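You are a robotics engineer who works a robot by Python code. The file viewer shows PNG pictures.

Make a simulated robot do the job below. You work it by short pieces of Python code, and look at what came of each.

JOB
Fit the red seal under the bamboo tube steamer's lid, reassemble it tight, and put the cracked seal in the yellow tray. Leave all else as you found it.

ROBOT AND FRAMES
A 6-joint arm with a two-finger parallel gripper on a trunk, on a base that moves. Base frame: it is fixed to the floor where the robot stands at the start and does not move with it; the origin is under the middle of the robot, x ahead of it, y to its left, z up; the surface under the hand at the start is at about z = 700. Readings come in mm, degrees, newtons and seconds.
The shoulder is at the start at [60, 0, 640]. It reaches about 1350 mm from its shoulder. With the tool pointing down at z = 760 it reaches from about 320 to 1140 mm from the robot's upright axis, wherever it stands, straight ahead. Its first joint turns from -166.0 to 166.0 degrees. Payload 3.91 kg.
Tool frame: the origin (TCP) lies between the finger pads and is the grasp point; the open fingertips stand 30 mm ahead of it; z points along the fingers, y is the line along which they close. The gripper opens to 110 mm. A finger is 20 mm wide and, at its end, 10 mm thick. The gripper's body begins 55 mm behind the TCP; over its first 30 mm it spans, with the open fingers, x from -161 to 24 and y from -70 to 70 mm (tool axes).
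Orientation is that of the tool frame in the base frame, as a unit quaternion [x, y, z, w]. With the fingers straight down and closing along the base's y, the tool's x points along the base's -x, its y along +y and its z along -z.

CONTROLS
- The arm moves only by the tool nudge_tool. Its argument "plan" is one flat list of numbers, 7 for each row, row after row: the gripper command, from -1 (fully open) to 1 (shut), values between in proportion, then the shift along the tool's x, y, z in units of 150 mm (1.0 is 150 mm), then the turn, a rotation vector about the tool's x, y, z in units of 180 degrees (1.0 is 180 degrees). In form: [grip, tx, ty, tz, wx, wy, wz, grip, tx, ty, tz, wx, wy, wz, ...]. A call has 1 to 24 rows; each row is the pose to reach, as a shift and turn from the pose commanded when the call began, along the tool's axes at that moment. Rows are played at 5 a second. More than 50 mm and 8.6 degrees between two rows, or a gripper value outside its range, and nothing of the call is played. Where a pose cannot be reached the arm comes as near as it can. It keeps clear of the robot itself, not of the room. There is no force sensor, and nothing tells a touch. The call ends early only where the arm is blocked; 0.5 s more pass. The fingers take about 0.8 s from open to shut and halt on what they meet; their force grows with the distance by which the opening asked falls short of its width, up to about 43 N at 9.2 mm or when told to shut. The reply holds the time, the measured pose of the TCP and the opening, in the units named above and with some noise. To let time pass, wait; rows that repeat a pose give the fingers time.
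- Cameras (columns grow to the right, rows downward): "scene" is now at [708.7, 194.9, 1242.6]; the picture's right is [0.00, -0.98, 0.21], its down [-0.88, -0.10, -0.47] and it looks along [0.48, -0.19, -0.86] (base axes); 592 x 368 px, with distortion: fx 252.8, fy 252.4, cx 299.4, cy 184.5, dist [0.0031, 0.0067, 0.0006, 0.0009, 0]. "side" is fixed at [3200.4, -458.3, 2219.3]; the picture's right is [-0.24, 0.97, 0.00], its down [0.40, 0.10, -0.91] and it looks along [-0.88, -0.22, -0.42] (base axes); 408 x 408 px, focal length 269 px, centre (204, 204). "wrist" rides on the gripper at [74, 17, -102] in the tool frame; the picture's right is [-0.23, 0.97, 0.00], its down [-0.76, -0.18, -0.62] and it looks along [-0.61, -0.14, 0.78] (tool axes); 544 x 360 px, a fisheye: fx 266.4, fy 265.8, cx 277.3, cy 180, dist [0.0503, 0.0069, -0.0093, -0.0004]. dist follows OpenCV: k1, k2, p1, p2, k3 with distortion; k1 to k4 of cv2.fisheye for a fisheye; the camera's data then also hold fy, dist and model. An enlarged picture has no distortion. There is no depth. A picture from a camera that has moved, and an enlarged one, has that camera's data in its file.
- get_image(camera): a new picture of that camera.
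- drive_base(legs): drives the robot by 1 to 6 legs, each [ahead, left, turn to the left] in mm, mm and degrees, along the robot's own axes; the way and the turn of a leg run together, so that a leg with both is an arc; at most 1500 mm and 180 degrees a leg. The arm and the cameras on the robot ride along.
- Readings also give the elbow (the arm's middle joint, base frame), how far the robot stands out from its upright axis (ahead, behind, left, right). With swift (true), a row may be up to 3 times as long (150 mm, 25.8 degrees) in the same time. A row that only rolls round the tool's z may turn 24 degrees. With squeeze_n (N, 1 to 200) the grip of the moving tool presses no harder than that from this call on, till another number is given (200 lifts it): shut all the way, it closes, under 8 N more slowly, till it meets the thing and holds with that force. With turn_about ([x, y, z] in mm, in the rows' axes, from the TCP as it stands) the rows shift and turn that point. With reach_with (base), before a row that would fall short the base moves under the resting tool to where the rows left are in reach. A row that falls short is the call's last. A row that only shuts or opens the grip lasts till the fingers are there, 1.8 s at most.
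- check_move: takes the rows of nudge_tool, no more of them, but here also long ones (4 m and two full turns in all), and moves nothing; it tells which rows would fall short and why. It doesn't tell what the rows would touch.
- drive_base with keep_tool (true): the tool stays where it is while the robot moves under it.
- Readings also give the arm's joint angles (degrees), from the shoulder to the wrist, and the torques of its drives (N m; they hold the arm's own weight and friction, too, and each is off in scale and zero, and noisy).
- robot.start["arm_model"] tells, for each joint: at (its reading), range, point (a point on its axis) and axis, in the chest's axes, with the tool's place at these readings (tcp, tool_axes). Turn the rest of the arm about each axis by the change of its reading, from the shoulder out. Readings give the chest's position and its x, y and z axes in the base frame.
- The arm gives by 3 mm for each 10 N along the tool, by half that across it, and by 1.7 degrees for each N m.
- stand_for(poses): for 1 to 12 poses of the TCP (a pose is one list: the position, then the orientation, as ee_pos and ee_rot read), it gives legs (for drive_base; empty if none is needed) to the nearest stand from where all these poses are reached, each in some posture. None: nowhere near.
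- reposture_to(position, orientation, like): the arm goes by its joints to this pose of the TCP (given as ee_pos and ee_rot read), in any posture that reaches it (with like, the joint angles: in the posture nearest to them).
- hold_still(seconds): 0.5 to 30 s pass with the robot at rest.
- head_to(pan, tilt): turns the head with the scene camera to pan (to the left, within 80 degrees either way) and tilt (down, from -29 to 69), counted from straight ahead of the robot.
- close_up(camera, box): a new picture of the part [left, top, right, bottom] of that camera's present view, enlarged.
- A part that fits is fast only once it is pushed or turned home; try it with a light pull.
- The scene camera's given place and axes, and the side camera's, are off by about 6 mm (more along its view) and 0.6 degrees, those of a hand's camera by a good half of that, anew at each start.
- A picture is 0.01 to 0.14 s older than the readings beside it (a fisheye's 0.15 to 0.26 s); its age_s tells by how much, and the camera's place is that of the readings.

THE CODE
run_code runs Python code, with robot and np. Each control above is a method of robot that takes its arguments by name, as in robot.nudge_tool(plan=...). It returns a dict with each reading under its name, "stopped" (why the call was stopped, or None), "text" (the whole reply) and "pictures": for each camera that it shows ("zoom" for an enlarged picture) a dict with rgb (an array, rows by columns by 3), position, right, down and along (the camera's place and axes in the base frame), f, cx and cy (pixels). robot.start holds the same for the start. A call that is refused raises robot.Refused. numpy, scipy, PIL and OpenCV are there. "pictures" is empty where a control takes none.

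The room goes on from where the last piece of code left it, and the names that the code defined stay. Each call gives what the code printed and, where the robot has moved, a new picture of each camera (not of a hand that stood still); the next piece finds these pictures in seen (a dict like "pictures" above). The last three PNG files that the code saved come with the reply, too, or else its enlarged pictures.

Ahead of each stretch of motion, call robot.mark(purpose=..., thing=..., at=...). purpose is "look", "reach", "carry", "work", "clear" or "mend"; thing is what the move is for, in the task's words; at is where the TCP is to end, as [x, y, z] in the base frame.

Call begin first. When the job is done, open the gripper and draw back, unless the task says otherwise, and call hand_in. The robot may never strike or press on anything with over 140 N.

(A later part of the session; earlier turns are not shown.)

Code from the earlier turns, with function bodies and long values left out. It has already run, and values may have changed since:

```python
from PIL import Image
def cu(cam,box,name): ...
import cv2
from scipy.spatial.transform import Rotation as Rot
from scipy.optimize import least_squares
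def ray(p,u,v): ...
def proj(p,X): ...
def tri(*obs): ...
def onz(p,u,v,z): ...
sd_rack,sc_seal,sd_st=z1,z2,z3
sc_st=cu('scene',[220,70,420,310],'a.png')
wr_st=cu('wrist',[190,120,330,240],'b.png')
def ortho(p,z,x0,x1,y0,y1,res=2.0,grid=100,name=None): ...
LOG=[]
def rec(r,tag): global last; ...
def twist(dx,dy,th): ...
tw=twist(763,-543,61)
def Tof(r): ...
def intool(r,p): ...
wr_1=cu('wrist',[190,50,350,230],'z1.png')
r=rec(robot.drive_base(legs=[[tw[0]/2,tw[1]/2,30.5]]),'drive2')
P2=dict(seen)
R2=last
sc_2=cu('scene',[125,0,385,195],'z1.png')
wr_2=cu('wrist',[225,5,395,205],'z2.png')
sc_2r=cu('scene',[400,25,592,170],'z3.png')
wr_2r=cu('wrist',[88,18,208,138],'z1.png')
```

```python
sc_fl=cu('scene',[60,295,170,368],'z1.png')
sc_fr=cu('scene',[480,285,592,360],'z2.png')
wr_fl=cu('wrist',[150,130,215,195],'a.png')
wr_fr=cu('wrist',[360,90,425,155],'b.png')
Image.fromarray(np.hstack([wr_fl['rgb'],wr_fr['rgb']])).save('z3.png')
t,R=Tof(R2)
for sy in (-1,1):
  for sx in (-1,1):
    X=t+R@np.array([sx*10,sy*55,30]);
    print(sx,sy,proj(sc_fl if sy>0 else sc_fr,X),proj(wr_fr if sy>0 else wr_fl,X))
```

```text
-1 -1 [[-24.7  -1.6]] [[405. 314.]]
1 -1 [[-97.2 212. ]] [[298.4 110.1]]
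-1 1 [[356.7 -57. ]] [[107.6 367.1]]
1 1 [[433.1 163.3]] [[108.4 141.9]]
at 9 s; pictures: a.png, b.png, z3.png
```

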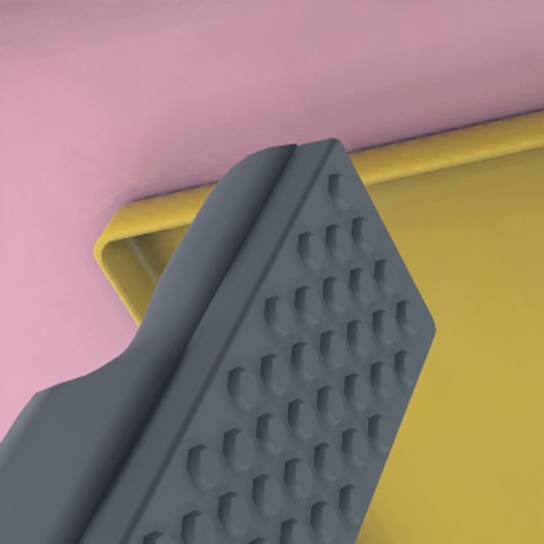

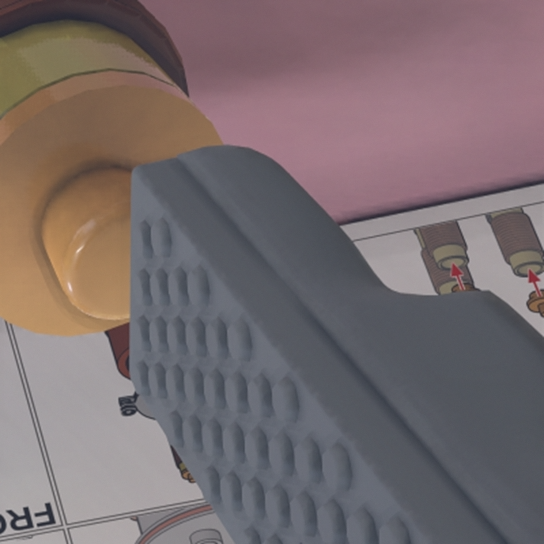

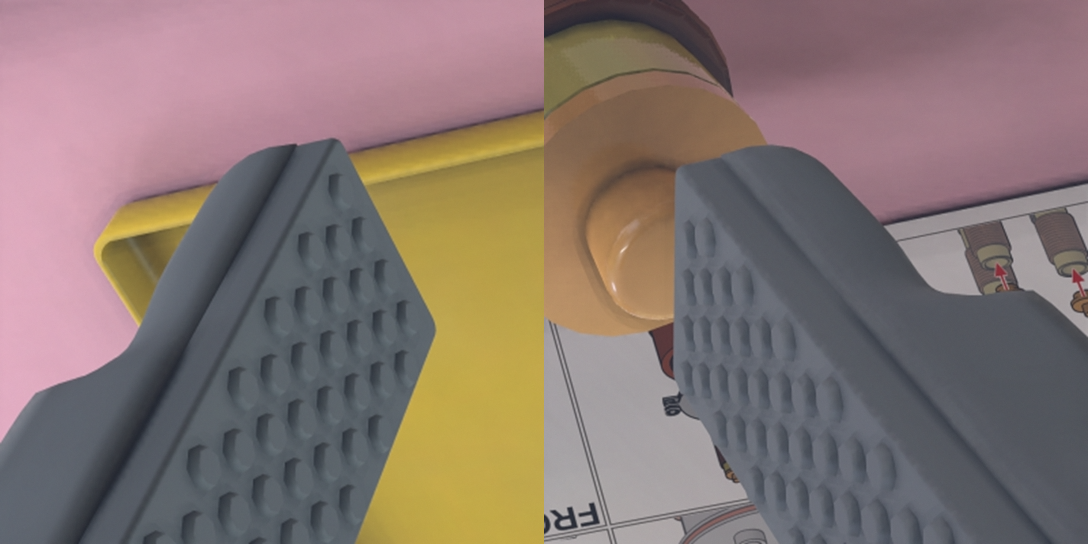

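View /workdir/runs/start0/z1.png

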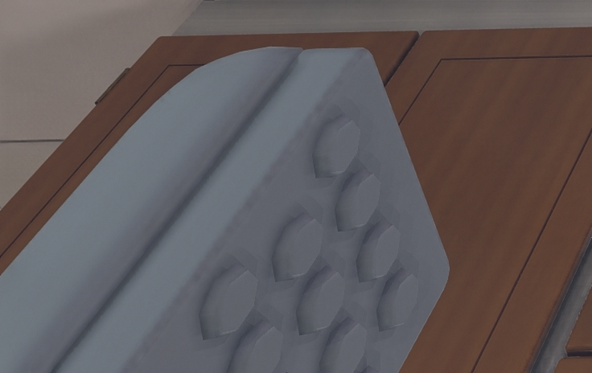

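View /workdir/runs/start0/z2.png

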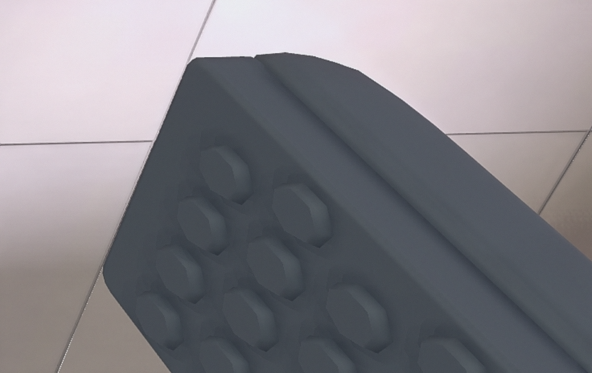

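```python
# observations: (camera kind, stand id, picture, name, u, v, sigma px)
OBS=[]
def add(kind,st,p,sig,**pts):
    for n,(u,v) in pts.items(): OBS.append((kind,st,p,n,u,v,sig))
add('scene',2,sc_2,1.5,A=(106,300),B=(459,274),cap=(324,160),N1=(344,340),N2=(133,63),N3=(495,35))
add('wrist',2,wr_2,1.5,B=(173,396),C=(319,515),cap=(259,283),N1=(216,81))
add('wrist',1,wr_1,1.5,A=(259,487),N1=(107,248),N2=(423,316))
add('wrist',0,wr_st,1.5,N1=(100,403),N2=(438,327))
add('scene0',0,sc_st,1.5,A=(383,157),B=(425,51),C=(279,35),N1=(391,253),N2=(185,257),cap=(287,196))
add('scene',2,sc_2r,1,p1=(212,81),p2=(317,80),p3=(422,78),s1=(175.5,204.5),s2=(271,203.5),s3=(366,202.5),b1=(155,312),b2=(244.5,311),b3=(333.5,309.5),k1=(163,32),k2=(461.5,29.5),k3=(360,346),k4=(111,349))
add('wrist',2,wr_2r,1,p1=(452,431),p2=(366,451),p3=(283,471),s1=(405,315.5),s2=(314,339.5),s3=(226,363),b1=(341.5,184.5),b2=(243,213),b3=(148,241),k1=(510,454),k2=(281,506),k3=(76,203),k4=(360,115))
add('scene0',0,sc_seal,1.5,p3=(209,213),p2=(172,274),p1=(130,341),k2=(184,186))
add('side',2,sd_rack,1,p3=(226,161),p2=(251,136),p1=(275,110),s3=(164,141.5),s2=(190,116.5),s1=(214.5,92),b3=(106,113),b2=(132,89),b1=(157,66),k2=(238,196),k3=(73,115),k4=(149,47),k1=(307,120))
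add('side',2,sd_st,1.5,A=(209,52),B=(184,78),C=(263,87),N1=(107,162),N2=(264,172),N3=(211,232),cap=(194,182))
FOBS=[('scene',R2,sc_fl,-1,1,370,47),('scene',R2,sc_fl,1,1,451,270),('scene',R2,sc_fr,-1,-1,191,58),('scene',R2,sc_fr,1,-1,101,272),
      ('wrist',R2,wr_fl,1,-1,337,136),('wrist',R2,wr_fl,-1,-1,438,330),('wrist',R2,wr_fr,1,1,132,167)]
CAL={'scene':np.zeros(6),'wrist':np.zeros(6),'side':np.zeros(6)}
def fix(p,kind,cal=None,st=None):
    c=(cal or CAL)['scene' if kind=='scene0' else kind]
    M=np.stack([p['right'],p['down'],p['along']],1)
    U,_,Vt=np.linalg.svd(M);M=U@Vt
    q=dict(p);pos=p['position']+M@c[:3];M=M@Rot.from_rotvec(np.radians(c[3:])).as_matrix()
    if st is not None:
        D=Rot.from_rotvec(np.radians(st[3:])).as_matrix();pos=pos+st[:3];M=D@M
    q['position']=pos;q['right'],q['down'],q['along']=M.T
    return q
PT={}
GROUPS=[['A','B','C'],['N1','N2','N3'],['p1','p2','p3'],['s1','s2','s3','b1','b2','b3','k1','k2','k3','k4']]
def BA(verbose=True):
    global CAL,PT,FG
    names=sorted({o[3] for o in OBS})
    names=[n for n in names if sum(o[3]==n for o in OBS)>1]
    sts=sorted({o[1] for o in OBS if o[0]!='side'},key=str)
    X0=[tri(*[(fix(o[2],o[0]),o[4],o[5]) for o in OBS if o[3]==n])[0] for n in names]
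    x0=np.concatenate([CAL['scene'],CAL['wrist'],CAL['side'],[10,55,30],np.zeros(6*len(sts)),np.ravel(X0)])
    def unp(x):
        cal={'scene':x[:6],'wrist':x[6:12],'side':x[12:18]};fg=x[18:21]
        S={s:x[21+6*i:27+6*i] for i,s in enumerate(sts)}
        P={n:x[21+6*len(sts)+3*i:24+6*len(sts)+3*i] for i,n in enumerate(names)}
        return cal,fg,S,P
    def res(x,det=False):
        cal,fg,S,P=unp(x);r=[];cache={}
        for k,st,p,n,u,v,sg in OBS:
            if n not in P: continue
            if id(p) not in cache: cache[id(p)]=fix(p,k,cal,None if k=='side' else S[st])
            e=(proj(cache[id(p)],P[n])[0]-[u,v])/sg;r+=list(e)
            if det and np.abs(e).max()>1.5: print('  ',k,st,n,e*sg)
        for k,rr,p,sx,sy,u,v in FOBS:
            t,R=Tof(rr);e=(proj(fix(p,k,cal),t+R@(fg*[sx,sy,1]))[0]-[u,v])/5;r+=list(e)
            if det: print('  finger',k,e*5)
        r+=list(cal['scene']/[6,6,10,.6,.6,.6])+list(cal['wrist']/[3,3,5,.35,.35,.35])+list(cal['side']/[6,6,10,.6,.6,.6])
        r+=list((fg-[10,55,30])/[1,.4,1])
        for s in sts: r+=list(S[s]/([2,2,1,.15,.15,.2] if s in (0,1) else [.25,.25,.25,.04,.04,.04]))
        for g in GROUPS:
            z=np.array([P[n][2] for n in g if n in P])
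            if len(z): r+=list((z-z.mean())/.3)
        return np.array(r)
    o=least_squares(res,x0,loss='soft_l1')
    CAL,FG,S,PT=unp(o.x)
    if verbose:
        res(o.x,True)
        with np.printoptions(precision=2):
            print(CAL,FG);print(S)
        C=np.linalg.inv(o.jac.T@o.jac);sd=unp(np.sqrt(np.diag(C)))[3]
        for n in names: print(n,PT[n],'+-',sd[n])
BA()
```

```text
scene0 0 B [-3.6 -0.4]
   wrist 2 p3 [-0.4  1.8]
   wrist 2 k1 [ 1.7 -1.1]
   scene0 0 k2 [-2.7 -0.1]
   side 2 N1 [ 0.9 -3.9]
   side 2 N2 [-4.4  0.6]
  finger scene [-1.  -0.8]
  finger scene [0.9 0.8]
  finger scene [ 0.5 -2.1]
  finger scene [-0.7  2.3]
  finger wrist [2.9 0.8]
  finger wrist [-0.6 -5.6]
  finger wrist [-2.3  0.9]
{'scene': array([-7.47, -0.17,  5.8 ,  0.18,  0.61,  1.01]), 'wrist': array([-2.26,  0.12, -6.07, -0.22, -0.09,  0.21]), 'side': array([ 1.47,  0.95,  0.85, -0.22, -0.21, -0.53])} [ 9.55 55.88 27.65]
{0: array([-3.35,  0.02, -0.14, -0.01, -0.05, -0.06]), 1: array([ 1.96,  0.03,  0.47, -0.02, -0.06,  0.08]), 2: array([ 0.01, -0.  , -0.02,  0.  ,  0.  , -0.01])}
A [ 809.2  106.2 1087.5] +- [0.7 0.7 1.6]
B [ 891.1   65.8 1087.6] +- [0.5 0.6 1.6]
C [ 884.9  155.9 1087.4] +- [0.8 1.1 1.6]
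N1 [815.9  15.6 926.8] +- [0.9 0.8 2.5]
N2 [804.3 196.6 926.9] +- [1.  1.2 2.5]
N3 [966.8 116.1 926.8] +- [1.1 1.1 2.5]
b1 [1051.6 -140.4  717.5] +- [1.3 1.5 2.5]
b2 [1112.4 -175.2  717.5] +- [1.5 1.6 2.5]
b3 [1173.6 -210.   717.6] +- [1.7 1.7 2.5]
cap [862.6 110.1 933.1] +- [0.9 1.  2.5]
k1 [1119.8   39.8  717.5] +- [1.8 1.5 2.5]
k2 [1293.7  -59.3  717.5] +- [2.2 1.5 2.5]
k3 [1185.2 -250.4  717.5] +- [1.7 1.9 2.5]
k4 [1010.6 -151.1  717.5] +- [1.3 1.6 2.5]
p1 [1130.6   -1.7  732.1] +- [1.6 1.3 2.5]
p2 [1191.9  -36.4  732.1] +- [1.7 1.4 2.5]
p3 [1253.3  -70.8  732.2] +- [2.  1.5 2.5]
s1 [1091.1  -70.6  717.5] +- [1.4 1.4 2.5]
s2 [1152.3 -105.4  717.5] +- [1.6 1.5 2.5]
s3 [1213.4 -140.3  717.6] +- [1.8 1.6 2.5]
at 9 s; pictures: none, as the robot has not moved
```

```python
def vplane(p,c,z0,z1,w=40,res=0.3,step=10):
    d=np.array([c[0],c[1],0])-p['position'];d[2]=0;d/=np.linalg.norm(d);e=np.array([d[1],-d[0],0])
    zs=np.arange(z1,z0,-res);ss=np.arange(-w,w,res)
    Z,S=np.meshgrid(zs,ss,indexing='ij')
    P=np.array([c[0],c[1],0])+S.ravel()[:,None]*e+Z.ravel()[:,None]*np.array([0,0,1])
    uv=proj(p,P).astype(np.float32)
    im=cv2.remap(p['rgb'],uv[:,0].reshape(Z.shape),uv[:,1].reshape(Z.shape),cv2.INTER_CUBIC).copy()
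    for z in np.arange(np.ceil(z0/step)*step,z1,step):
        r=int(round((z1-z)/res));cv2.line(im,(0,r),(12,r),(0,255,255),1);cv2.line(im,(im.shape[1]//2-4,r),(im.shape[1]//2+4,r),(0,255,255),1);cv2.putText(im,str(int(z)),(14,r+4),0,0.35,(255,255,255),1)
    for s_ in range(-30,31,10):
        cc=int(round((s_+w)/res));cv2.line(im,(cc,0),(cc,8),(0,255,255),1)
    return im
sd_2t=cu('side',[316,210,346,240],'a.png')
ims=[vplane(fix(sd_st,'side'),PT['C'],880,1110),vplane(fix(sd_st,'side'),PT['B'],880,1110),vplane(fix(wr_1,'wrist'),PT['A'],880,1110),vplane(fix(sc_st,'scene'),PT['C'],880,1110)]
Image.fromarray(np.hstack(ims)).save('o1.png')
```

```text
at 9 s; pictures: a.png, o1.png
```

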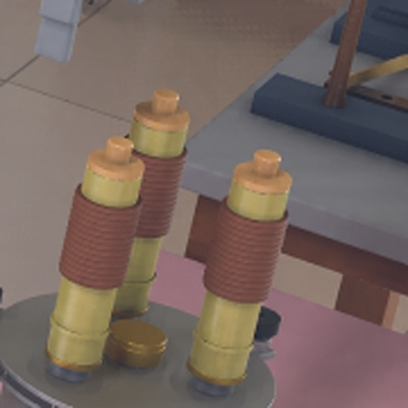

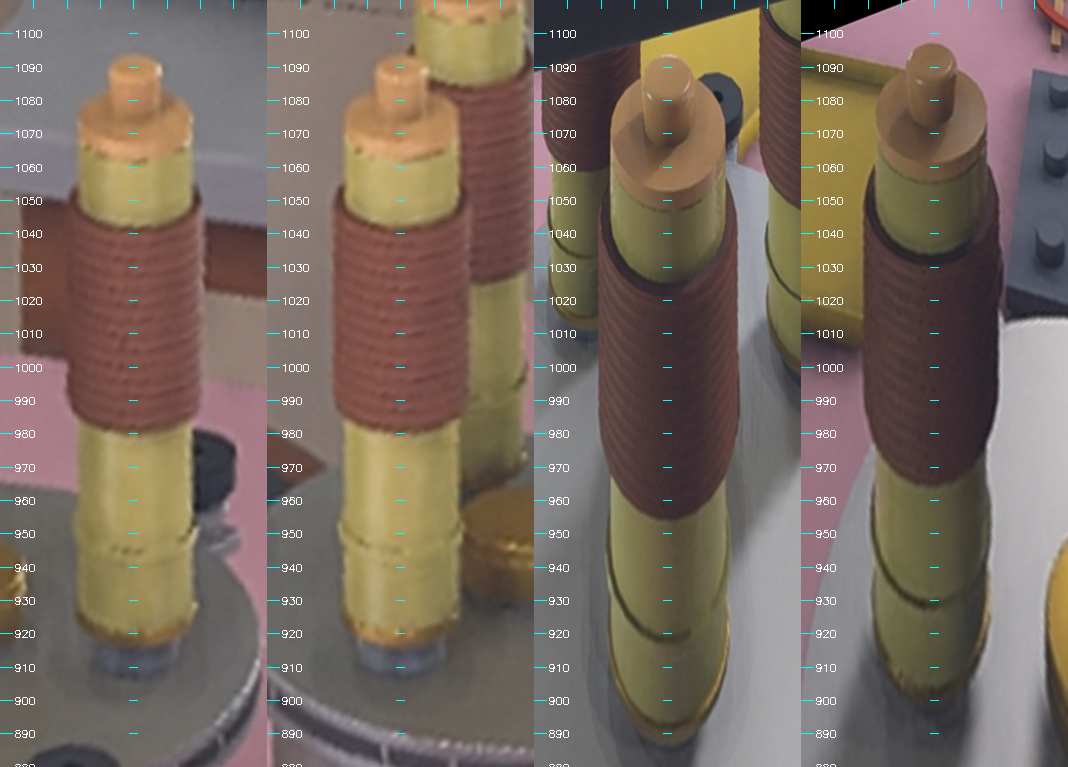

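```python
from scipy.spatial.transform import Slerp
def Ryaw(psi):
    a=np.radians(psi);return np.array([[-np.cos(a),-np.sin(a),0],[-np.sin(a),np.cos(a),0],[0,0,-1.]])
def yaw_of(R): return np.degrees(np.arctan2(-R[1,0],-R[0,0]))
def gw(w): return float(np.clip(1-2*w/110,-1,1))
CMD={}
def sync(r=None):
    r=r or last
    CMD['p'],CMD['R']=Tof(r)
    y=yaw_of(CMD['R'])
    CMD['yaw']=y if 'yaw' not in CMD else y+360*round((CMD['yaw']-y)/360)
sync();CMD['w']=110.
def plan(wps,acc=14.,dth=8.2):
    """wps: dicts p, yaw, w, v (mm/row toward this point), r (blend radius here), T (extra tilt rotvec, base axes)"""
    R0=CMD['R']@Ryaw(CMD['yaw']).T
    S=[np.concatenate([CMD['p'],[CMD['yaw'],CMD['w']],Rot.from_matrix(R0).as_rotvec(degrees=True)])];V=[];B=[0]
    for w in wps:
        s=S[-1].copy()
        if 'p' in w: s[:3]=w['p']
        if 'yaw' in w: s[3]=w['yaw']
        if 'w' in w: s[4]=w['w']
        s[5:]=w.get('T',TILT)
        S.append(s);V.append(w.get('v',42));B.append(w.get('r',0))
    S=np.array(S);n=len(V)
    L=[max(np.linalg.norm(S[i+1,:3]-S[i,:3]),1e-6) for i in range(n)]
    D=[];DV=[]
    for i in range(n):
        a=min(B[i]/L[i],.5) if i>0 else 0;b=min(B[i+1]/L[i],.5) if i<n-1 else 0
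        for t in np.linspace(a,1-b,120): D.append(S[i]+t*(S[i+1]-S[i]));DV.append(V[i])
        if b>0:
            q0=D[-1];q1=S[i+1];q2=S[i+1]+min(B[i+1]/L[i+1],.5)*(S[i+2]-S[i+1])
            for t in np.linspace(0,1,60): D.append((1-t)**2*q0+2*t*(1-t)*q1+t*t*q2);DV.append(V[i]*(1-t)+V[i+1]*t)
    D=np.array(D);DV=np.array(DV,float)
    ds=np.linalg.norm(np.diff(D[:,:3],axis=0),axis=1)
    da=np.sqrt(np.diff(D[:,3])**2+(np.diff(D[:,5:],axis=0)**2).sum(1))
    v=DV[1:].copy();v[0]=min(v[0],8);v[-1]=min(v[-1],5)
    for i in range(1,len(v)): v[i]=min(v[i],np.sqrt(v[i-1]**2+2*acc*ds[i]))
    for i in range(len(v)-2,-1,-1): v[i]=min(v[i],np.sqrt(v[i+1]**2+2*acc*ds[i]))
    dt=np.maximum(ds/v,da/dth)+1e-9
    T=np.concatenate([[0],np.cumsum(dt)]);N=max(1,int(np.ceil(T[-1]-1e-3)))
    ts=np.linspace(0,T[-1],N+1)[1:]
    return np.stack([np.interp(ts,T,D[:,k]) for k in range(D.shape[1])],1)
TILT=np.zeros(3)
def Rof(s): return Rot.from_rotvec(s[5:8],degrees=True).as_matrix()@Ryaw(s[3])
def rows_of(S):
    out=[]
    for s in S:
        d=CMD['R'].T@(s[:3]-CMD['p'])/150
        rv=Rot.from_matrix(CMD['R'].T@Rof(s)).as_rotvec(degrees=True)
        dy=-(s[3]-CMD['yaw'])
        if abs(dy)>150 and np.sign(rv[2])!=np.sign(dy):
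            a=np.linalg.norm(rv);rv=rv/a*(a-360)
        out+=[gw(s[4]),*d,*(rv/180)]
    return [float(x) for x in out]
def play(S,tag,**kw):
    for i in range(0,len(S),24):
        part=S[i:i+24]
        r=robot.nudge_tool(plan=rows_of(part),**kw)
        s=part[-1];CMD.update(p=s[:3].copy(),R=Rof(s),yaw=s[3],w=s[4])
        LOG.append((tag,r));globals()['last']=r
        t,R=Tof(r)
        with np.printoptions(precision=2):
            print(f"{tag} n={len(part)} t={r['t']} pos={t} err={t-CMD['p']} rerr={Rot.from_matrix(R@CMD['R'].T).as_rotvec(degrees=True)} yaw={CMD['yaw']:.1f} w={r['width']} J={r['joint angles']} tq={r['joint torques']} stop={r['stopped']}")
        extra=[l for l in r['text'].split('\n') if not l.startswith(('t:','ee_','width','joint','elbow','robot x','stands','chest','head'))]
        if extra: print('   ',extra)
        if r['stopped'] or any('short' in l or 'block' in l for l in extra): raise RuntimeError('stopped: '+str(r['stopped']))
    return r
def go(wps,tag,**kw): return play(plan(wps),tag,**kw)
def grip(w,tag='grip',**kw):
    S=plan([dict(w=w,T=Rot.from_matrix(CMD['R']@Ryaw(CMD['yaw']).T).as_rotvec(degrees=True))])[-1:]
    return play(S,tag,**kw)
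def chk(wps):
    S=plan(wps);S=S[np.unique(np.linspace(0,len(S)-1,min(24,len(S))).round().astype(int))]
    print(robot.check_move(plan=rows_of(S))['text'])
def at(p,z,dx=0,dy=0): return np.array([p[0]+dx,p[1]+dy,z],float)
YT=-29.4
chk([dict(p=at(PT['B'],1130),yaw=YT,w=72),dict(p=at(PT['B'],1042)),dict(p=at(PT['C'],1140)),dict(p=at(PT['p3'],1140)),dict(p=at(PT['p3'],830))])
robot.mark(purpose='reach',thing='bamboo tube',at=list(at(PT['B'],1042)))
go([dict(p=at(PT['B'],1135),yaw=YT,w=72)],'aboveB');
```

```text
every row is in reach
aboveB n=11 t=12.5 pos=[ 891.7   65.5 1136.9] err=[ 0.59 -0.32  1.9 ] rerr=[-0.3   0.2   0.08] yaw=-29.4 w=72.3 J=[-20.0, -1.8, 0.0, 85.0, 0.2, 96.9, 109.8] tq=[1.23, -21.01, 0.72, -18.55, 0.01, -0.12, -0.18] stop=None
at 13 s; pictures: scene, wrist, side
```

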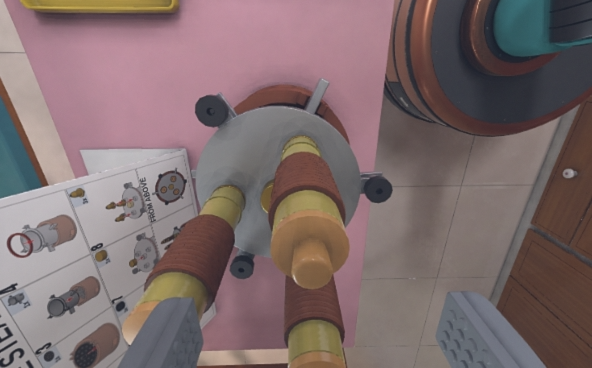

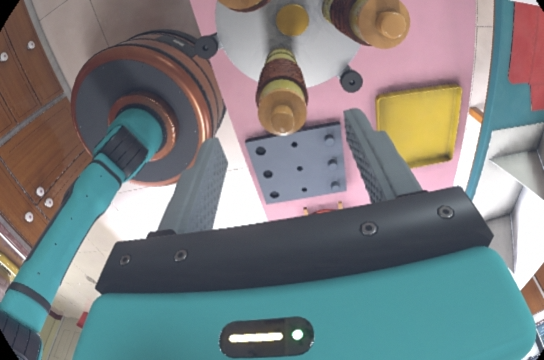

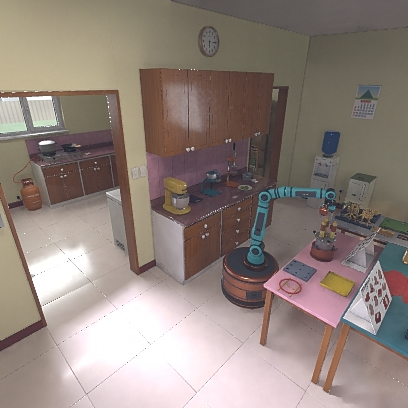

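```python
R3=last;P3=dict(seen)
sc_3=cu('scene',[180,85,410,300],'z1.png')
wr_3=cu('wrist',[190,0,420,150],'z2.png')
wr_3r=cu('wrist',[240,110,355,215],'z3.png')
for p,k in ((sc_3,'scene'),(wr_3,'wrist'),(wr_3r,'wrist')):
    print(p['position'],{n:tuple(proj(fix(p,k),X)[0].round(1)) for n,X in PT.items() if (np.abs(proj(fix(p,k),X)[0]-[290,230])<[310,310]).all()})
print(seen['scene']['position'],seen['wrist']['position'])
```

```text
[ 953.1   30.5 1169.4] {'B': (np.float64(330.8), np.float64(325.1)), 'C': (np.float64(42.2), np.float64(479.4)), 'N1': (np.float64(442.7), np.float64(185.1)), 'N2': (np.float64(204.5), np.float64(321.4)), 'N3': (np.float64(151.6), np.float64(47.1)), 'cap': (np.float64(266.8), np.float64(201.7))}
[ 836.8  116.1 1240.4] {'A': (np.float64(98.3), np.float64(58.2)), 'B': (np.float64(205.6), np.float64(407.0)), 'C': (np.float64(449.1), np.float64(174.0)), 'N1': (np.float64(47.3), np.float64(241.8)), 'N3': (np.float64(347.1), np.float64(321.2)), 'b1': (np.float64(166.0), np.float64(463.2)), 'b2': (np.float64(179.8), np.float64(507.5)), 'cap': (np.float64(230.2), np.float64(180.1)), 'k1': (np.float64(320.5), np.float64(410.3)), 'k2': (np.float64(331.4), np.float64(539.6)), 'k4': (np.float64(135.6), np.float64(447.0)), 'p1': (np.float64(298.1), np.float64(444.3)), 'p2': (np.float64(304.0), np.float64(492.4)), 'p3': (np.float64(309.4), np.float64(534.4)), 's1': (np.float64(230.2), np.float64(450.8)), 's2': (np.float64(240.2), np.float64(496.7)), 's3': (np.float64(249.0), np.float64(537.1))}
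[ 836.8  116.1 1240.4] {'B': (np.float64(192.4), np.float64(87.3)), 'b1': (np.float64(97.5), np.float64(222.2)), 'b2': (np.float64(130.7), np.float64(328.4)), 'b3': (np.float64(160.3), np.float64(421.9)), 'k1': (np.float64(468.1), np.float64(95.2)), 'k2': (np.float64(494.1), np.float64(405.4)), 'k3': (np.float64(124.2), np.float64(466.1)), 'k4': (np.float64(24.7), np.float64(183.2)), 'p1': (np.float64(414.3), np.float64(176.8)), 'p2': (np.float64(428.4), np.float64(292.2)), 'p3': (np.float64(441.4), np.float64(392.7)), 's1': (np.float64(251.4), np.float64(192.2)), 's2': (np.float64(275.5), np.float64(302.4)), 's3': (np.float64(296.5), np.float64(399.2))}
[ 953.1   30.5 1169.4] [ 836.8  116.1 1240.4]
at 13 s; pictures: z1.png, z2.png, z3.png
```

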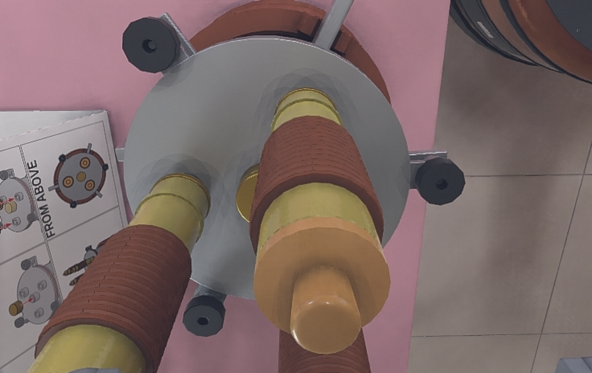

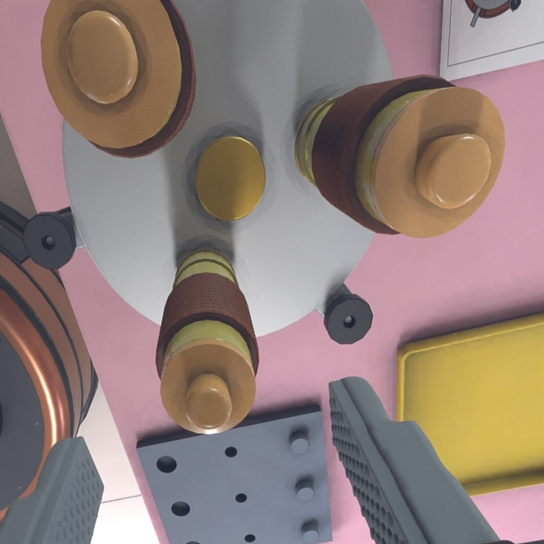

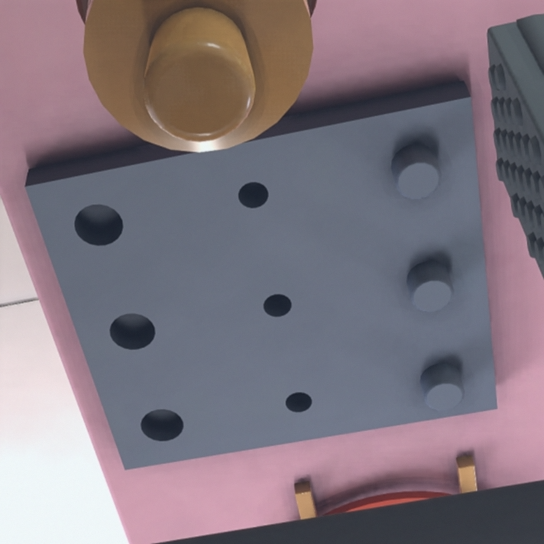

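```python
add('scene',3,sc_3,1.5,B=(326,324),N1=(442.5,184),N2=(202.5,319.5),N3=(149.5,45.5))
add('wrist',3,wr_3,1.5,A=(101,57),C=(457,171),N1=(48.5,242),N3=(349,321),cap=(231,179))
add('wrist',3,wr_3r,1,b1=(98.5,225),b2=(132.5,331),b3=(162,425),s1=(253.5,194.5),s2=(277.5,305),s3=(298.5,402),p1=(418,180),p2=(432,295.5),p3=(444.5,396),k1=(471,97),k2=(497,408),k3=(126,469),k4=(26,186))
add('wrist',3,wr_3r,3,B=(200,89))
BA()
```

```text
scene0 0 B [-3.8 -0.4]
   wrist 2 p2 [-0.4  1.9]
   wrist 2 p3 [-0.4  2.3]
   wrist 2 k1 [ 2.2 -0.8]
   scene0 0 k2 [-2.8  0.1]
   side 2 p3 [0.6 1.5]
   side 2 N1 [ 0.7 -3.7]
   side 2 N2 [-4.4  0.9]
  finger scene [-1.3  0.7]
  finger scene [0.6 1.7]
  finger scene [-1.5 -1.8]
  finger scene [-2.3  2.1]
  finger wrist [2.2 0.1]
  finger wrist [-1.2 -5.9]
  finger wrist [ 0.3 -0.4]
{'scene': array([-7.43, -0.17,  5.88,  0.16,  0.64,  1.04]), 'wrist': array([-2.11,  0.34, -5.35, -0.13, -0.15,  0.18]), 'side': array([ 1.48,  0.81, -1.64, -0.21, -0.22, -0.47])} [ 9.52 55.77 27.6 ]
{0: array([-3.24,  0.72,  0.05, -0.03, -0.09, -0.06]), 1: array([ 2.21,  0.28,  0.7 ,  0.  , -0.07,  0.08]), 2: array([ 0.15,  0.2 ,  0.06,  0.01, -0.02, -0.  ]), 3: array([-0.15, -0.24, -0.11,  0.  ,  0.02, -0.  ])}
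A [ 809.6  106.3 1087.4] +- [0.5 0.5 1.4]
B [ 891.6   66.1 1087.5] +- [0.4 0.4 1.4]
C [ 885.5  156.9 1087.3] +- [0.5 0.7 1.4]
N1 [816.2  15.6 926.2] +- [0.6 0.6 2.1]
N2 [804.8 196.8 926.2] +- [0.8 0.9 2.1]
N3 [967.3 116.3 926.2] +- [0.7 0.6 2.1]
b1 [1052.  -140.9  717.4] +- [0.9 1.  2.2]
b2 [1113.  -175.6  717.4] +- [1.1 1.1 2.2]
b3 [1174.3 -210.5  717.4] +- [1.3 1.2 2.2]
cap [862.7 110.2 932.7] +- [0.6 0.6 2.3]
k1 [1120.2   39.8  717.3] +- [1.1 0.7 2.2]
k2 [1294.5  -59.5  717.3] +- [1.7 0.9 2.2]
k3 [1185.9 -250.9  717.3] +- [1.3 1.3 2.2]
k4 [1011.1 -151.6  717.4] +- [0.8 1.  2.2]
p1 [1131.5   -1.8  732. ] +- [1.1 0.8 2.3]
p2 [1192.8  -36.5  732. ] +- [1.3 0.8 2.2]
p3 [1254.2  -71.   732.1] +- [1.6 1.  2.3]
s1 [1091.6  -70.9  717.4] +- [1.  0.8 2.2]
s2 [1152.8 -105.8  717.4] +- [1.2 0.9 2.2]
s3 [1214.1 -140.7  717.4] +- [1.4 1.  2.2]
at 13 s; pictures: none, as the robot has not moved
```

```python
sync()
go([dict(p=at(PT['B'],1043),yaw=YT,v=28)],'atB');
```

```text
atB n=5 t=14.0 pos=[ 889.8   64.5 1042.7] err=[-1.8  -1.61 -0.3 ] rerr=[ 0.11 -0.03  0.22] yaw=-29.4 w=72.3 J=[-20.1, -3.0, 0.0, 96.3, 0.0, 86.5, 109.9] tq=[1.59, -21.36, 0.19, -18.97, -0.09, -0.14, -0.12] stop=None
at 14 s; pictures: scene, wrist, side
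```

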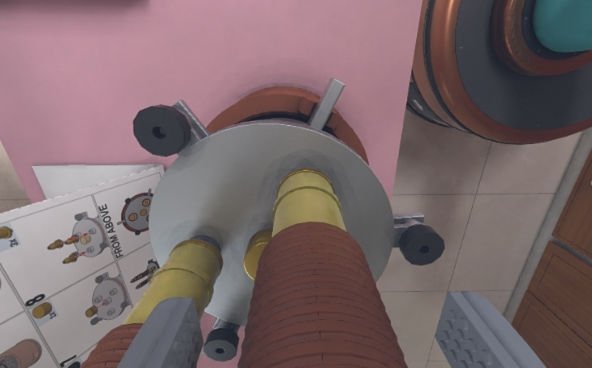

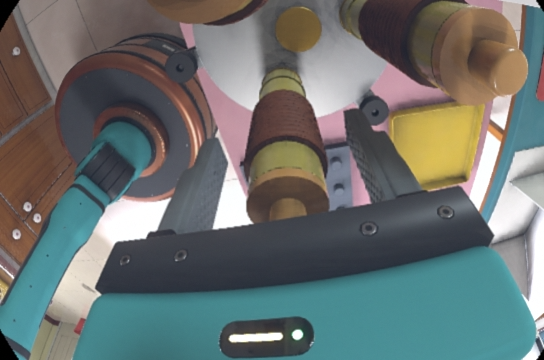

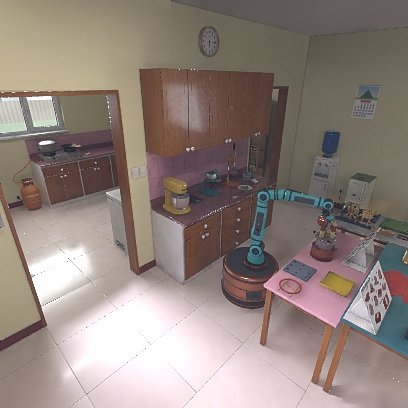

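```python
def now():
    r=robot.get_image(camera='wrist')
    return r
r=now();print(r['text'])
def campose(p):
    # tool pose from the wrist camera's reported place
    M=np.stack([p['right'],p['down'],p['along']],1);return p['position'],M
for tag,rr in LOG[-3:]+[('now',r)]:
    p=rr['pictures'].get('wrist')
    if p is not None and 'ee_pos' in rr:
        with np.printoptions(precision=4): print(tag,rr['ee_pos'],*intool(rr,p))
```

```text
taken
at 14 s; pictures: none, as the robot has not moved
```

```python
print(r.keys())
with np.printoptions(precision=4):
    for p in (r['pictures']['wrist'],seen['wrist'],now()['pictures']['wrist']): print(p['position'],p['right'],p['along'])
    print(last.keys(), last['pictures'].keys())
    print(intool(last,seen['wrist']));print(intool(R3,P3['wrist']));print(intool(R2,P2['wrist']))
    print(intool(last,seen['scene']));print(intool(R3,P3['scene']));print(intool(R2,P2['scene']))
```

```text
dict_keys(['stopped', 'text', 'taken', 'pictures'])
[ 834.7  115.3 1144.8] [0.6741 0.7386 0.0021] [ 0.4606 -0.4181 -0.783 ]
[ 834.7  115.3 1144.8] [0.6741 0.7386 0.0021] [ 0.4606 -0.4181 -0.783 ]
[ 834.7  115.3 1144.8] [0.6741 0.7386 0.0021] [ 0.4606 -0.4181 -0.783 ]
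dict_keys(['stopped', 'text', 't', 'ee_pos', 'ee_rot', 'width', 'joint angles', 'joint torques', 'elbow', "joints allow a turn about the tool's z of", 'robot x, y, heading', 'stands out', 'chest position', 'chest axes', 'head pan, tilt', 'pictures']) dict_keys([])
(array([  72.9278,   17.6813, -102.0293]), array([-0.2284,  0.9735, -0.0003]), array([-0.7617, -0.1789, -0.6228]), array([-0.6064, -0.1419,  0.7824]))
(array([  72.6896,   16.5758, -103.5765]), array([-0.225 ,  0.9745, -0.0007]), array([-0.7628, -0.1765, -0.622 ]), array([-0.6062, -0.1393,  0.7829]))
(array([  71.5123,   16.1931, -103.2561]), array([-0.2276,  0.9738,  0.0013]), array([-0.7625, -0.1772, -0.6223]), array([-0.6057, -0.1425,  0.7828]))
(array([-71.314 ,   0.7272, -31.6346]), array([ 0.0014, -1.    , -0.001 ]), array([ 0.9201,  0.0016, -0.3917]), array([ 0.3918, -0.0004,  0.9201]))
(array([-70.6601,  -0.6503, -32.526 ]), array([-0.0011, -1.    ,  0.0001]), array([ 0.9197, -0.0009, -0.3925]), array([ 0.3925, -0.0003,  0.9198]))
(array([-71.5461,  -0.4781, -32.9713]), array([-0.    , -1.    , -0.0009]), array([ 0.9196,  0.0003, -0.3927]), array([ 0.3927, -0.0009,  0.9197]))
at 14 s; pictures: none, as the robot has not moved
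```

```python
robot.mark(purpose='work',thing='bamboo tube',at=list(at(PT['B'],1100)))
CMDB=CMD['p'].copy()
grip(0,'closeB')
RB=last
print(last['text'])
go([dict(p=CMDB+[0,0,52],v=14)],'pullB');
```

```text
closeB n=1 t=15.1 pos=[ 889.8   64.4 1042.6] err=[-1.8  -1.71 -0.4 ] rerr=[ 0.19 -0.17  0.22] yaw=-29.4 w=39.0 J=[-20.2, -3.0, 0.0, 96.3, -0.2, 86.3, 110.0] tq=[0.72, -20.74, 0.01, -18.97, 0.13, -0.17, -0.16] stop=None
t: 15.1
ee_pos: [889.8, 64.4, 1042.6]
ee_rot: [0.252, 0.968, 0.002, 0.001]
width: 39.0
joint angles: [-20.2, -3.0, 0.0, 96.3, -0.2, 86.3, 110.0]
joint torques: [0.72, -20.74, 0.01, -18.97, 0.13, -0.17, -0.16]
elbow: [800.3, -479.1, 1233.7]
joints allow a turn about the tool's z of: [60.0, -280.0]
robot x, y, heading: [766.7, -546.8, 60.4]
stands out: [649.0, 305.0, 305.0, 305.0]
chest position: [798.5, -493.7, 639.8]
chest axes: [[0.4923, 0.8704, -0.0026], [-0.8704, 0.4923, -0.0006], [0.0008, 0.0025, 1.0]]
head pan, tilt: [-0.1, 23.1]
pullB n=5 t=16.6 pos=[ 892.    65.  1095.4] err=[ 0.4  -1.11  0.4 ] rerr=[ 0.22 -0.06  0.22] yaw=-29.4 w=39.0 J=[-20.1, -2.7, 0.0, 90.3, -0.1, 91.9, 109.9] tq=[1.91, -21.37, 0.11, -19.73, -0.04, -0.09, -0.22] stop=None
at 17 s; pictures: scene, wrist, side
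```

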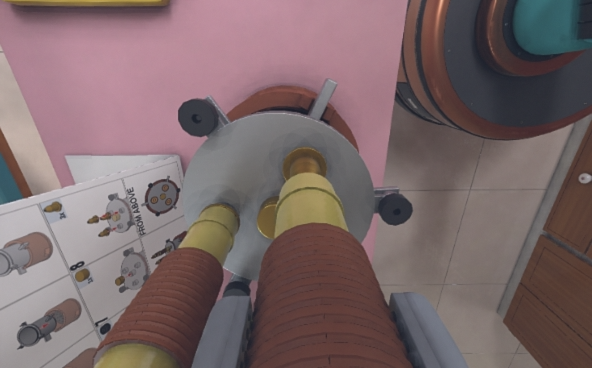

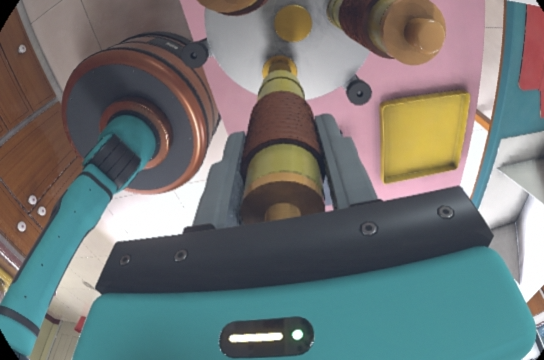

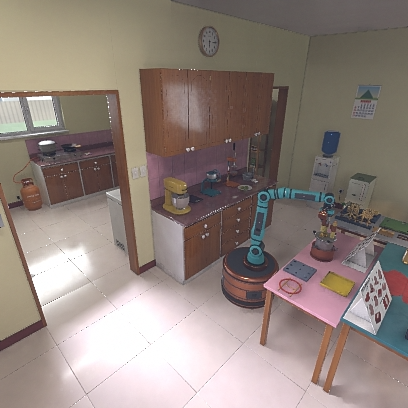

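```python
R5=last
sd_5=cu('side',[305,200,345,240],'z1.png')
sc_5=cu('scene',[255,135,355,235],'z2.png')
wr_5=cu('wrist',[240,40,325,125],'z3.png')
```

```text
at 17 s; pictures: z1.png, z2.png, z3.png
```

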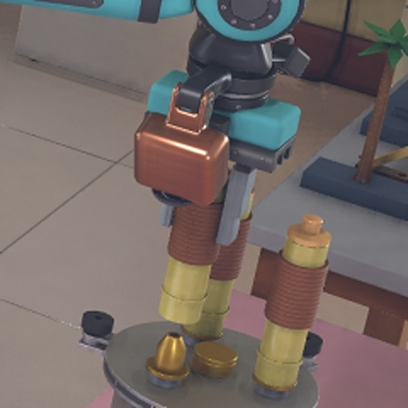

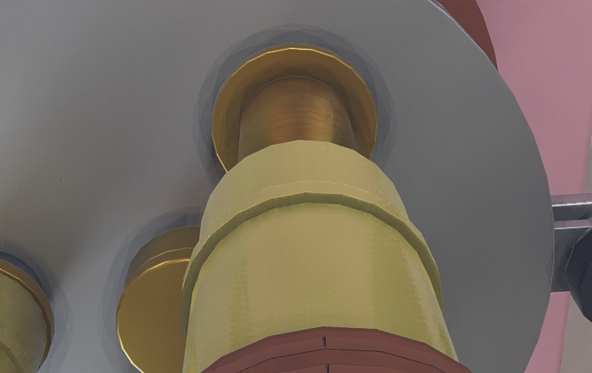

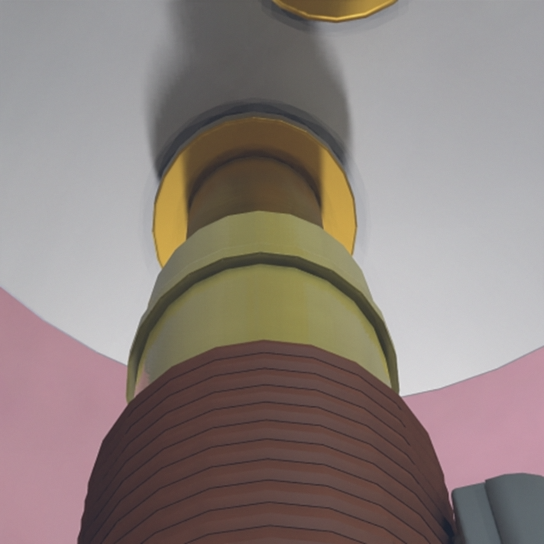

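```python
from scipy.ndimage import map_coordinates, gaussian_filter
def fitcirc(views,x0,fixr=None,fixz=None):
    """views: (fixed picture, [(u,v)...]); horizontal circle cx,cy,z,r"""
    rays=[[ray(p,u,v) for u,v in pts] for p,pts in views]
    O=np.array([o for r in rays for o,d in r]);Dd=np.array([d for r in rays for o,d in r])
    def res(x):
        P=O+Dd*((x[2]-O[:,2])/Dd[:,2])[:,None]
        r=list(np.hypot(P[:,0]-x[0],P[:,1]-x[1])-x[3])
        if fixr is not None: r.append(20*(x[3]-fixr))
        if fixz is not None: r.append(20*(x[2]-fixz))
        return np.array(r)
    o=least_squares(res,x0,loss='soft_l1',f_scale=.2)
    return o.x,float(np.sqrt(np.mean(o.fun**2)))
def circ(c,n=180,a0=0,a1=360):
    a=np.radians(np.linspace(a0,a1,n));return np.stack([c[0]+c[3]*np.cos(a),c[1]+c[3]*np.sin(a),np.full(n,c[2])],1)
def snap(p,c,n=90,rng=6,a0=0,a1=360,thr=4):
    uv=proj(p,circ(c,n,a0,a1));c2=list(c);c2[3]+=.1;nn=proj(p,circ(c2,n,a0,a1))-uv
    tg=np.gradient(uv,axis=0);nr=np.stack([tg[:,1],-tg[:,0]],1);nr/=np.linalg.norm(nr,axis=1)[:,None];nr*=np.sign((nr*nn).sum(1))[:,None]
    im=gaussian_filter(p['rgb'].astype(float),(0.8,0.8,0));s=np.arange(-rng,rng+.01,.25);out=[];H,W=im.shape[:2]
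    for q,e in zip(uv,nr):
        L=q+s[:,None]*e
        if L.min()<1 or L[:,0].max()>W-2 or L[:,1].max()>H-2: continue
        pr=np.stack([map_coordinates(im[...,k],[L[:,1],L[:,0]],order=1) for k in range(3)],1)
        g=gaussian_filter(np.linalg.norm(np.gradient(pr,axis=0),axis=1)*4,1.5);i=g.argmax()
        if g[i]>thr and 0<i<len(s)-1: out.append(L[i])
    return out
def draw(p,circs=(),pts=(),name=None,P3=()):
    im=p['rgb'].copy()
    for c in circs:
        for u,v in proj(p,circ(c,90)): cv2.circle(im,(int(round(u)),int(round(v))),1,(0,255,255),-1) if abs(u)<5000 and abs(v)<5000 else None
    for u,v in pts: cv2.circle(im,(int(round(u)),int(round(v))),1,(255,0,255),-1)
    for X in P3:
        u,v=proj(p,X)[0];cv2.drawMarker(im,(int(round(u)),int(round(v))),(0,255,0),0,10,1)
    if name: Image.fromarray(im).save(name)
    return im
def S_(p): return fix(p,'scene')
def W_(p): return fix(p,'wrist')
v=[(S_(sc_5),[(229,172),(250,155),(272,144),(301,140),(331,143),(360,153),(383,171)]),(W_(wr_5),[(160,272),(180,243),(205,225),(235,214),(262,211),(290,214),(320,227),(345,250),(362,275)])]
print(fitcirc(v,[891,66,980,17]));foot=fitcirc(v,[891,66,980,17],fixr=17);print(foot)
v=[(S_(sc_5),[(212,125),(218,100),(230,78),(250,58),(292,47),(330,56),(358,80),(374,108),(377,135)]),(W_(wr_5),[(153,215),(160,178),(185,145),(215,123),(255,116),(295,124),(325,148),(347,180),(357,225),(159,262)])]
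fl=fitcirc(v,[891,66,928,17]);print(fl)
def camtool(p):
    # TCP as the wrist camera's place gives it
    M=np.stack([p['right'],p['down'],p['along']],1);Mt=np.array([[-0.2273,0.9738,0.0],[-0.7625,-0.178,-0.6222],[-0.606,-0.1415,0.7828]]).T
    U,_,Vt=np.linalg.svd(M@Mt.T);R=U@Vt
    return p['position']-R@np.array([72.8,17.1,-102.9]),R
t,R=camtool(wr_5);print(t,R.T@(foot[0][:3]-t), last['ee_pos'])
draw(S_(sc_5),[foot[0],fl[0]],name='o1.png');draw(W_(wr_5),[foot[0],fl[0]],name='o2.png');
```

```text
(array([890.7,  67.2, 978.5,  17.2]), 0.12570301405783635)
(array([890.7,  67.2, 977.7,  17. ]), 0.13592497982300222)
(array([890.7,  67.1, 924.4,  18.3]), 0.23358722238921528)
[ 890.5   66.2 1094. ] [  0.3   0.6 116.4] [892.0, 65.0, 1095.4]
at 17 s; pictures: o1.png, o2.png
```

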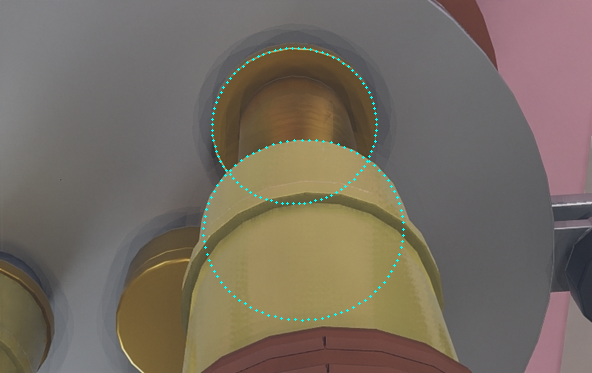

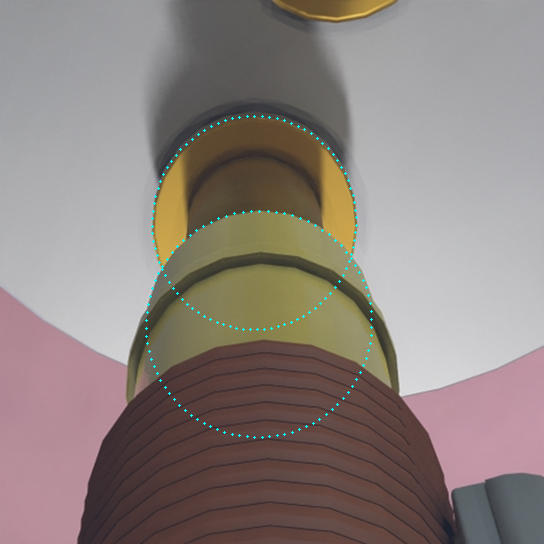

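```python
robot.mark(purpose='carry',thing='bamboo tube',at=list(at(PT['p1'],833)))
go([dict(p=at(PT['p1'],1095),r=110),dict(p=at(PT['p1'],872))],'hoverp1')
sc_6=cu('scene',[190,10,430,230],'z1.png')
wr_6=cu('wrist',[230,35,330,135],'z2.png')
print(camtool(wr_6)[0])
```

```text
hoverp1 n=13 t=20.2 pos=[1132.9   -2.4  872.3] err=[ 1.43 -0.64  0.3 ] rerr=[ 0.33 -0.09  0.08] yaw=-29.4 w=39.0 J=[4.8, 1.7, 0.0, 109.1, 0.1, 68.8, 85.0] tq=[1.05, -24.87, 0.19, -19.4, 0.09, -0.11, -0.19] stop=None
[1133.1   -2.4  872.4]
at 20 s; pictures: scene, wrist, side, z1.png, z2.png
```

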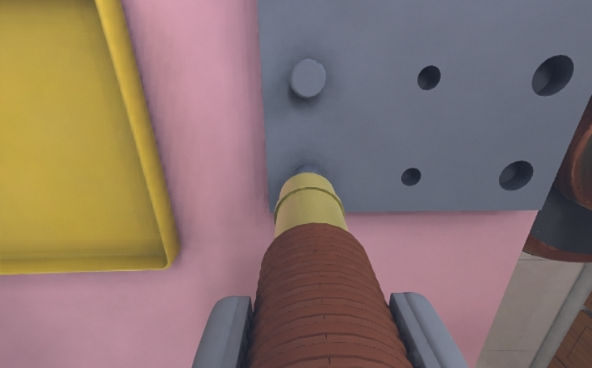

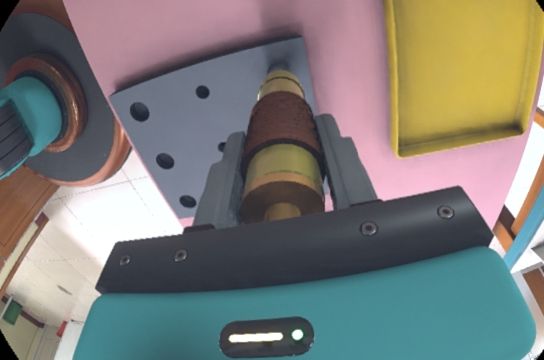

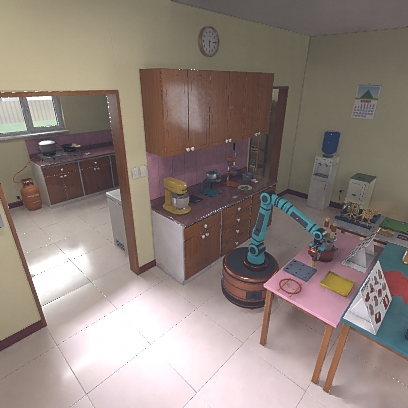

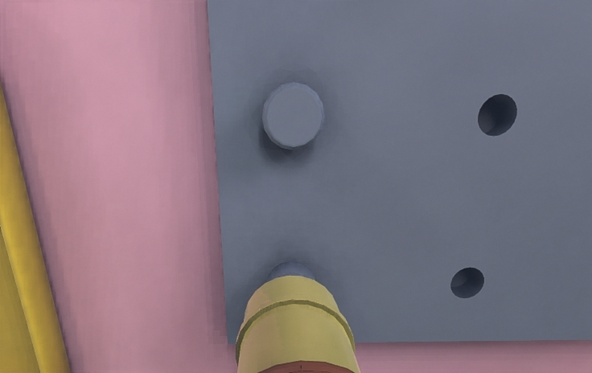

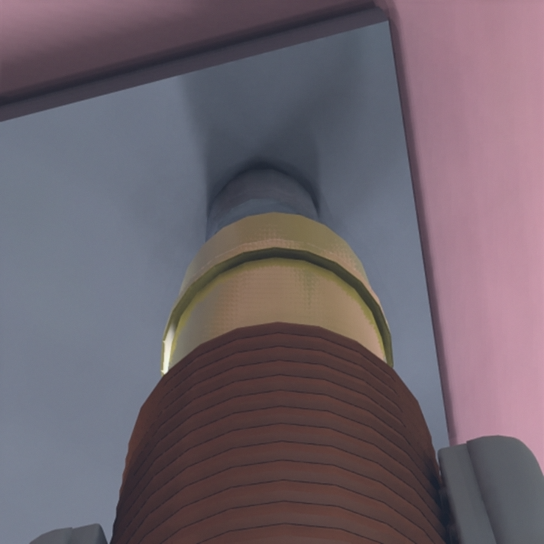

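```python
R6=last;P6=dict(seen)
wr_6r=cu('wrist',[100,70,240,220],'z1.png')
sc_6r=cu('scene',[380,40,592,220],'z2.png')
for p,k in ((sc_6,'scene'),(wr_6r,'wrist'),(sc_6r,'scene'),(wr_6,'wrist')):
    print({n:proj(fix(p,k),X)[0].round(1).tolist() for n,X in PT.items() if (np.abs(proj(fix(p,k),X)[0]-[290,230])<[310,310]).all() and n[0] in 'psbk'})
```

```text
{'k1': [228.2, 341.1], 'p1': [293.7, 294.0], 'p2': [295.1, 112.7], 's1': [467.0, 280.7], 's2': [496.8, 112.9]}
{'b1': [199.2, 181.9], 'b2': [300.2, 347.4], 'b3': [377.6, 474.0], 'k3': [347.7, 528.9], 'k4': [64.1, 114.6], 's1': [419.2, 128.6], 's2': [493.4, 308.0], 's3': [549.4, 443.5]}
{'b1': [421.2, 278.2], 'b2': [492.0, 74.4], 'k4': [470.0, 348.7], 'p1': [-4.2, 297.0], 'p2': [-2.5, 75.4], 's1': [207.6, 280.8], 's2': [244.1, 75.7]}
{'k1': [388.9, 33.5], 'p1': [263.2, 263.4]}
at 20 s; pictures: z1.png, z2.png
```

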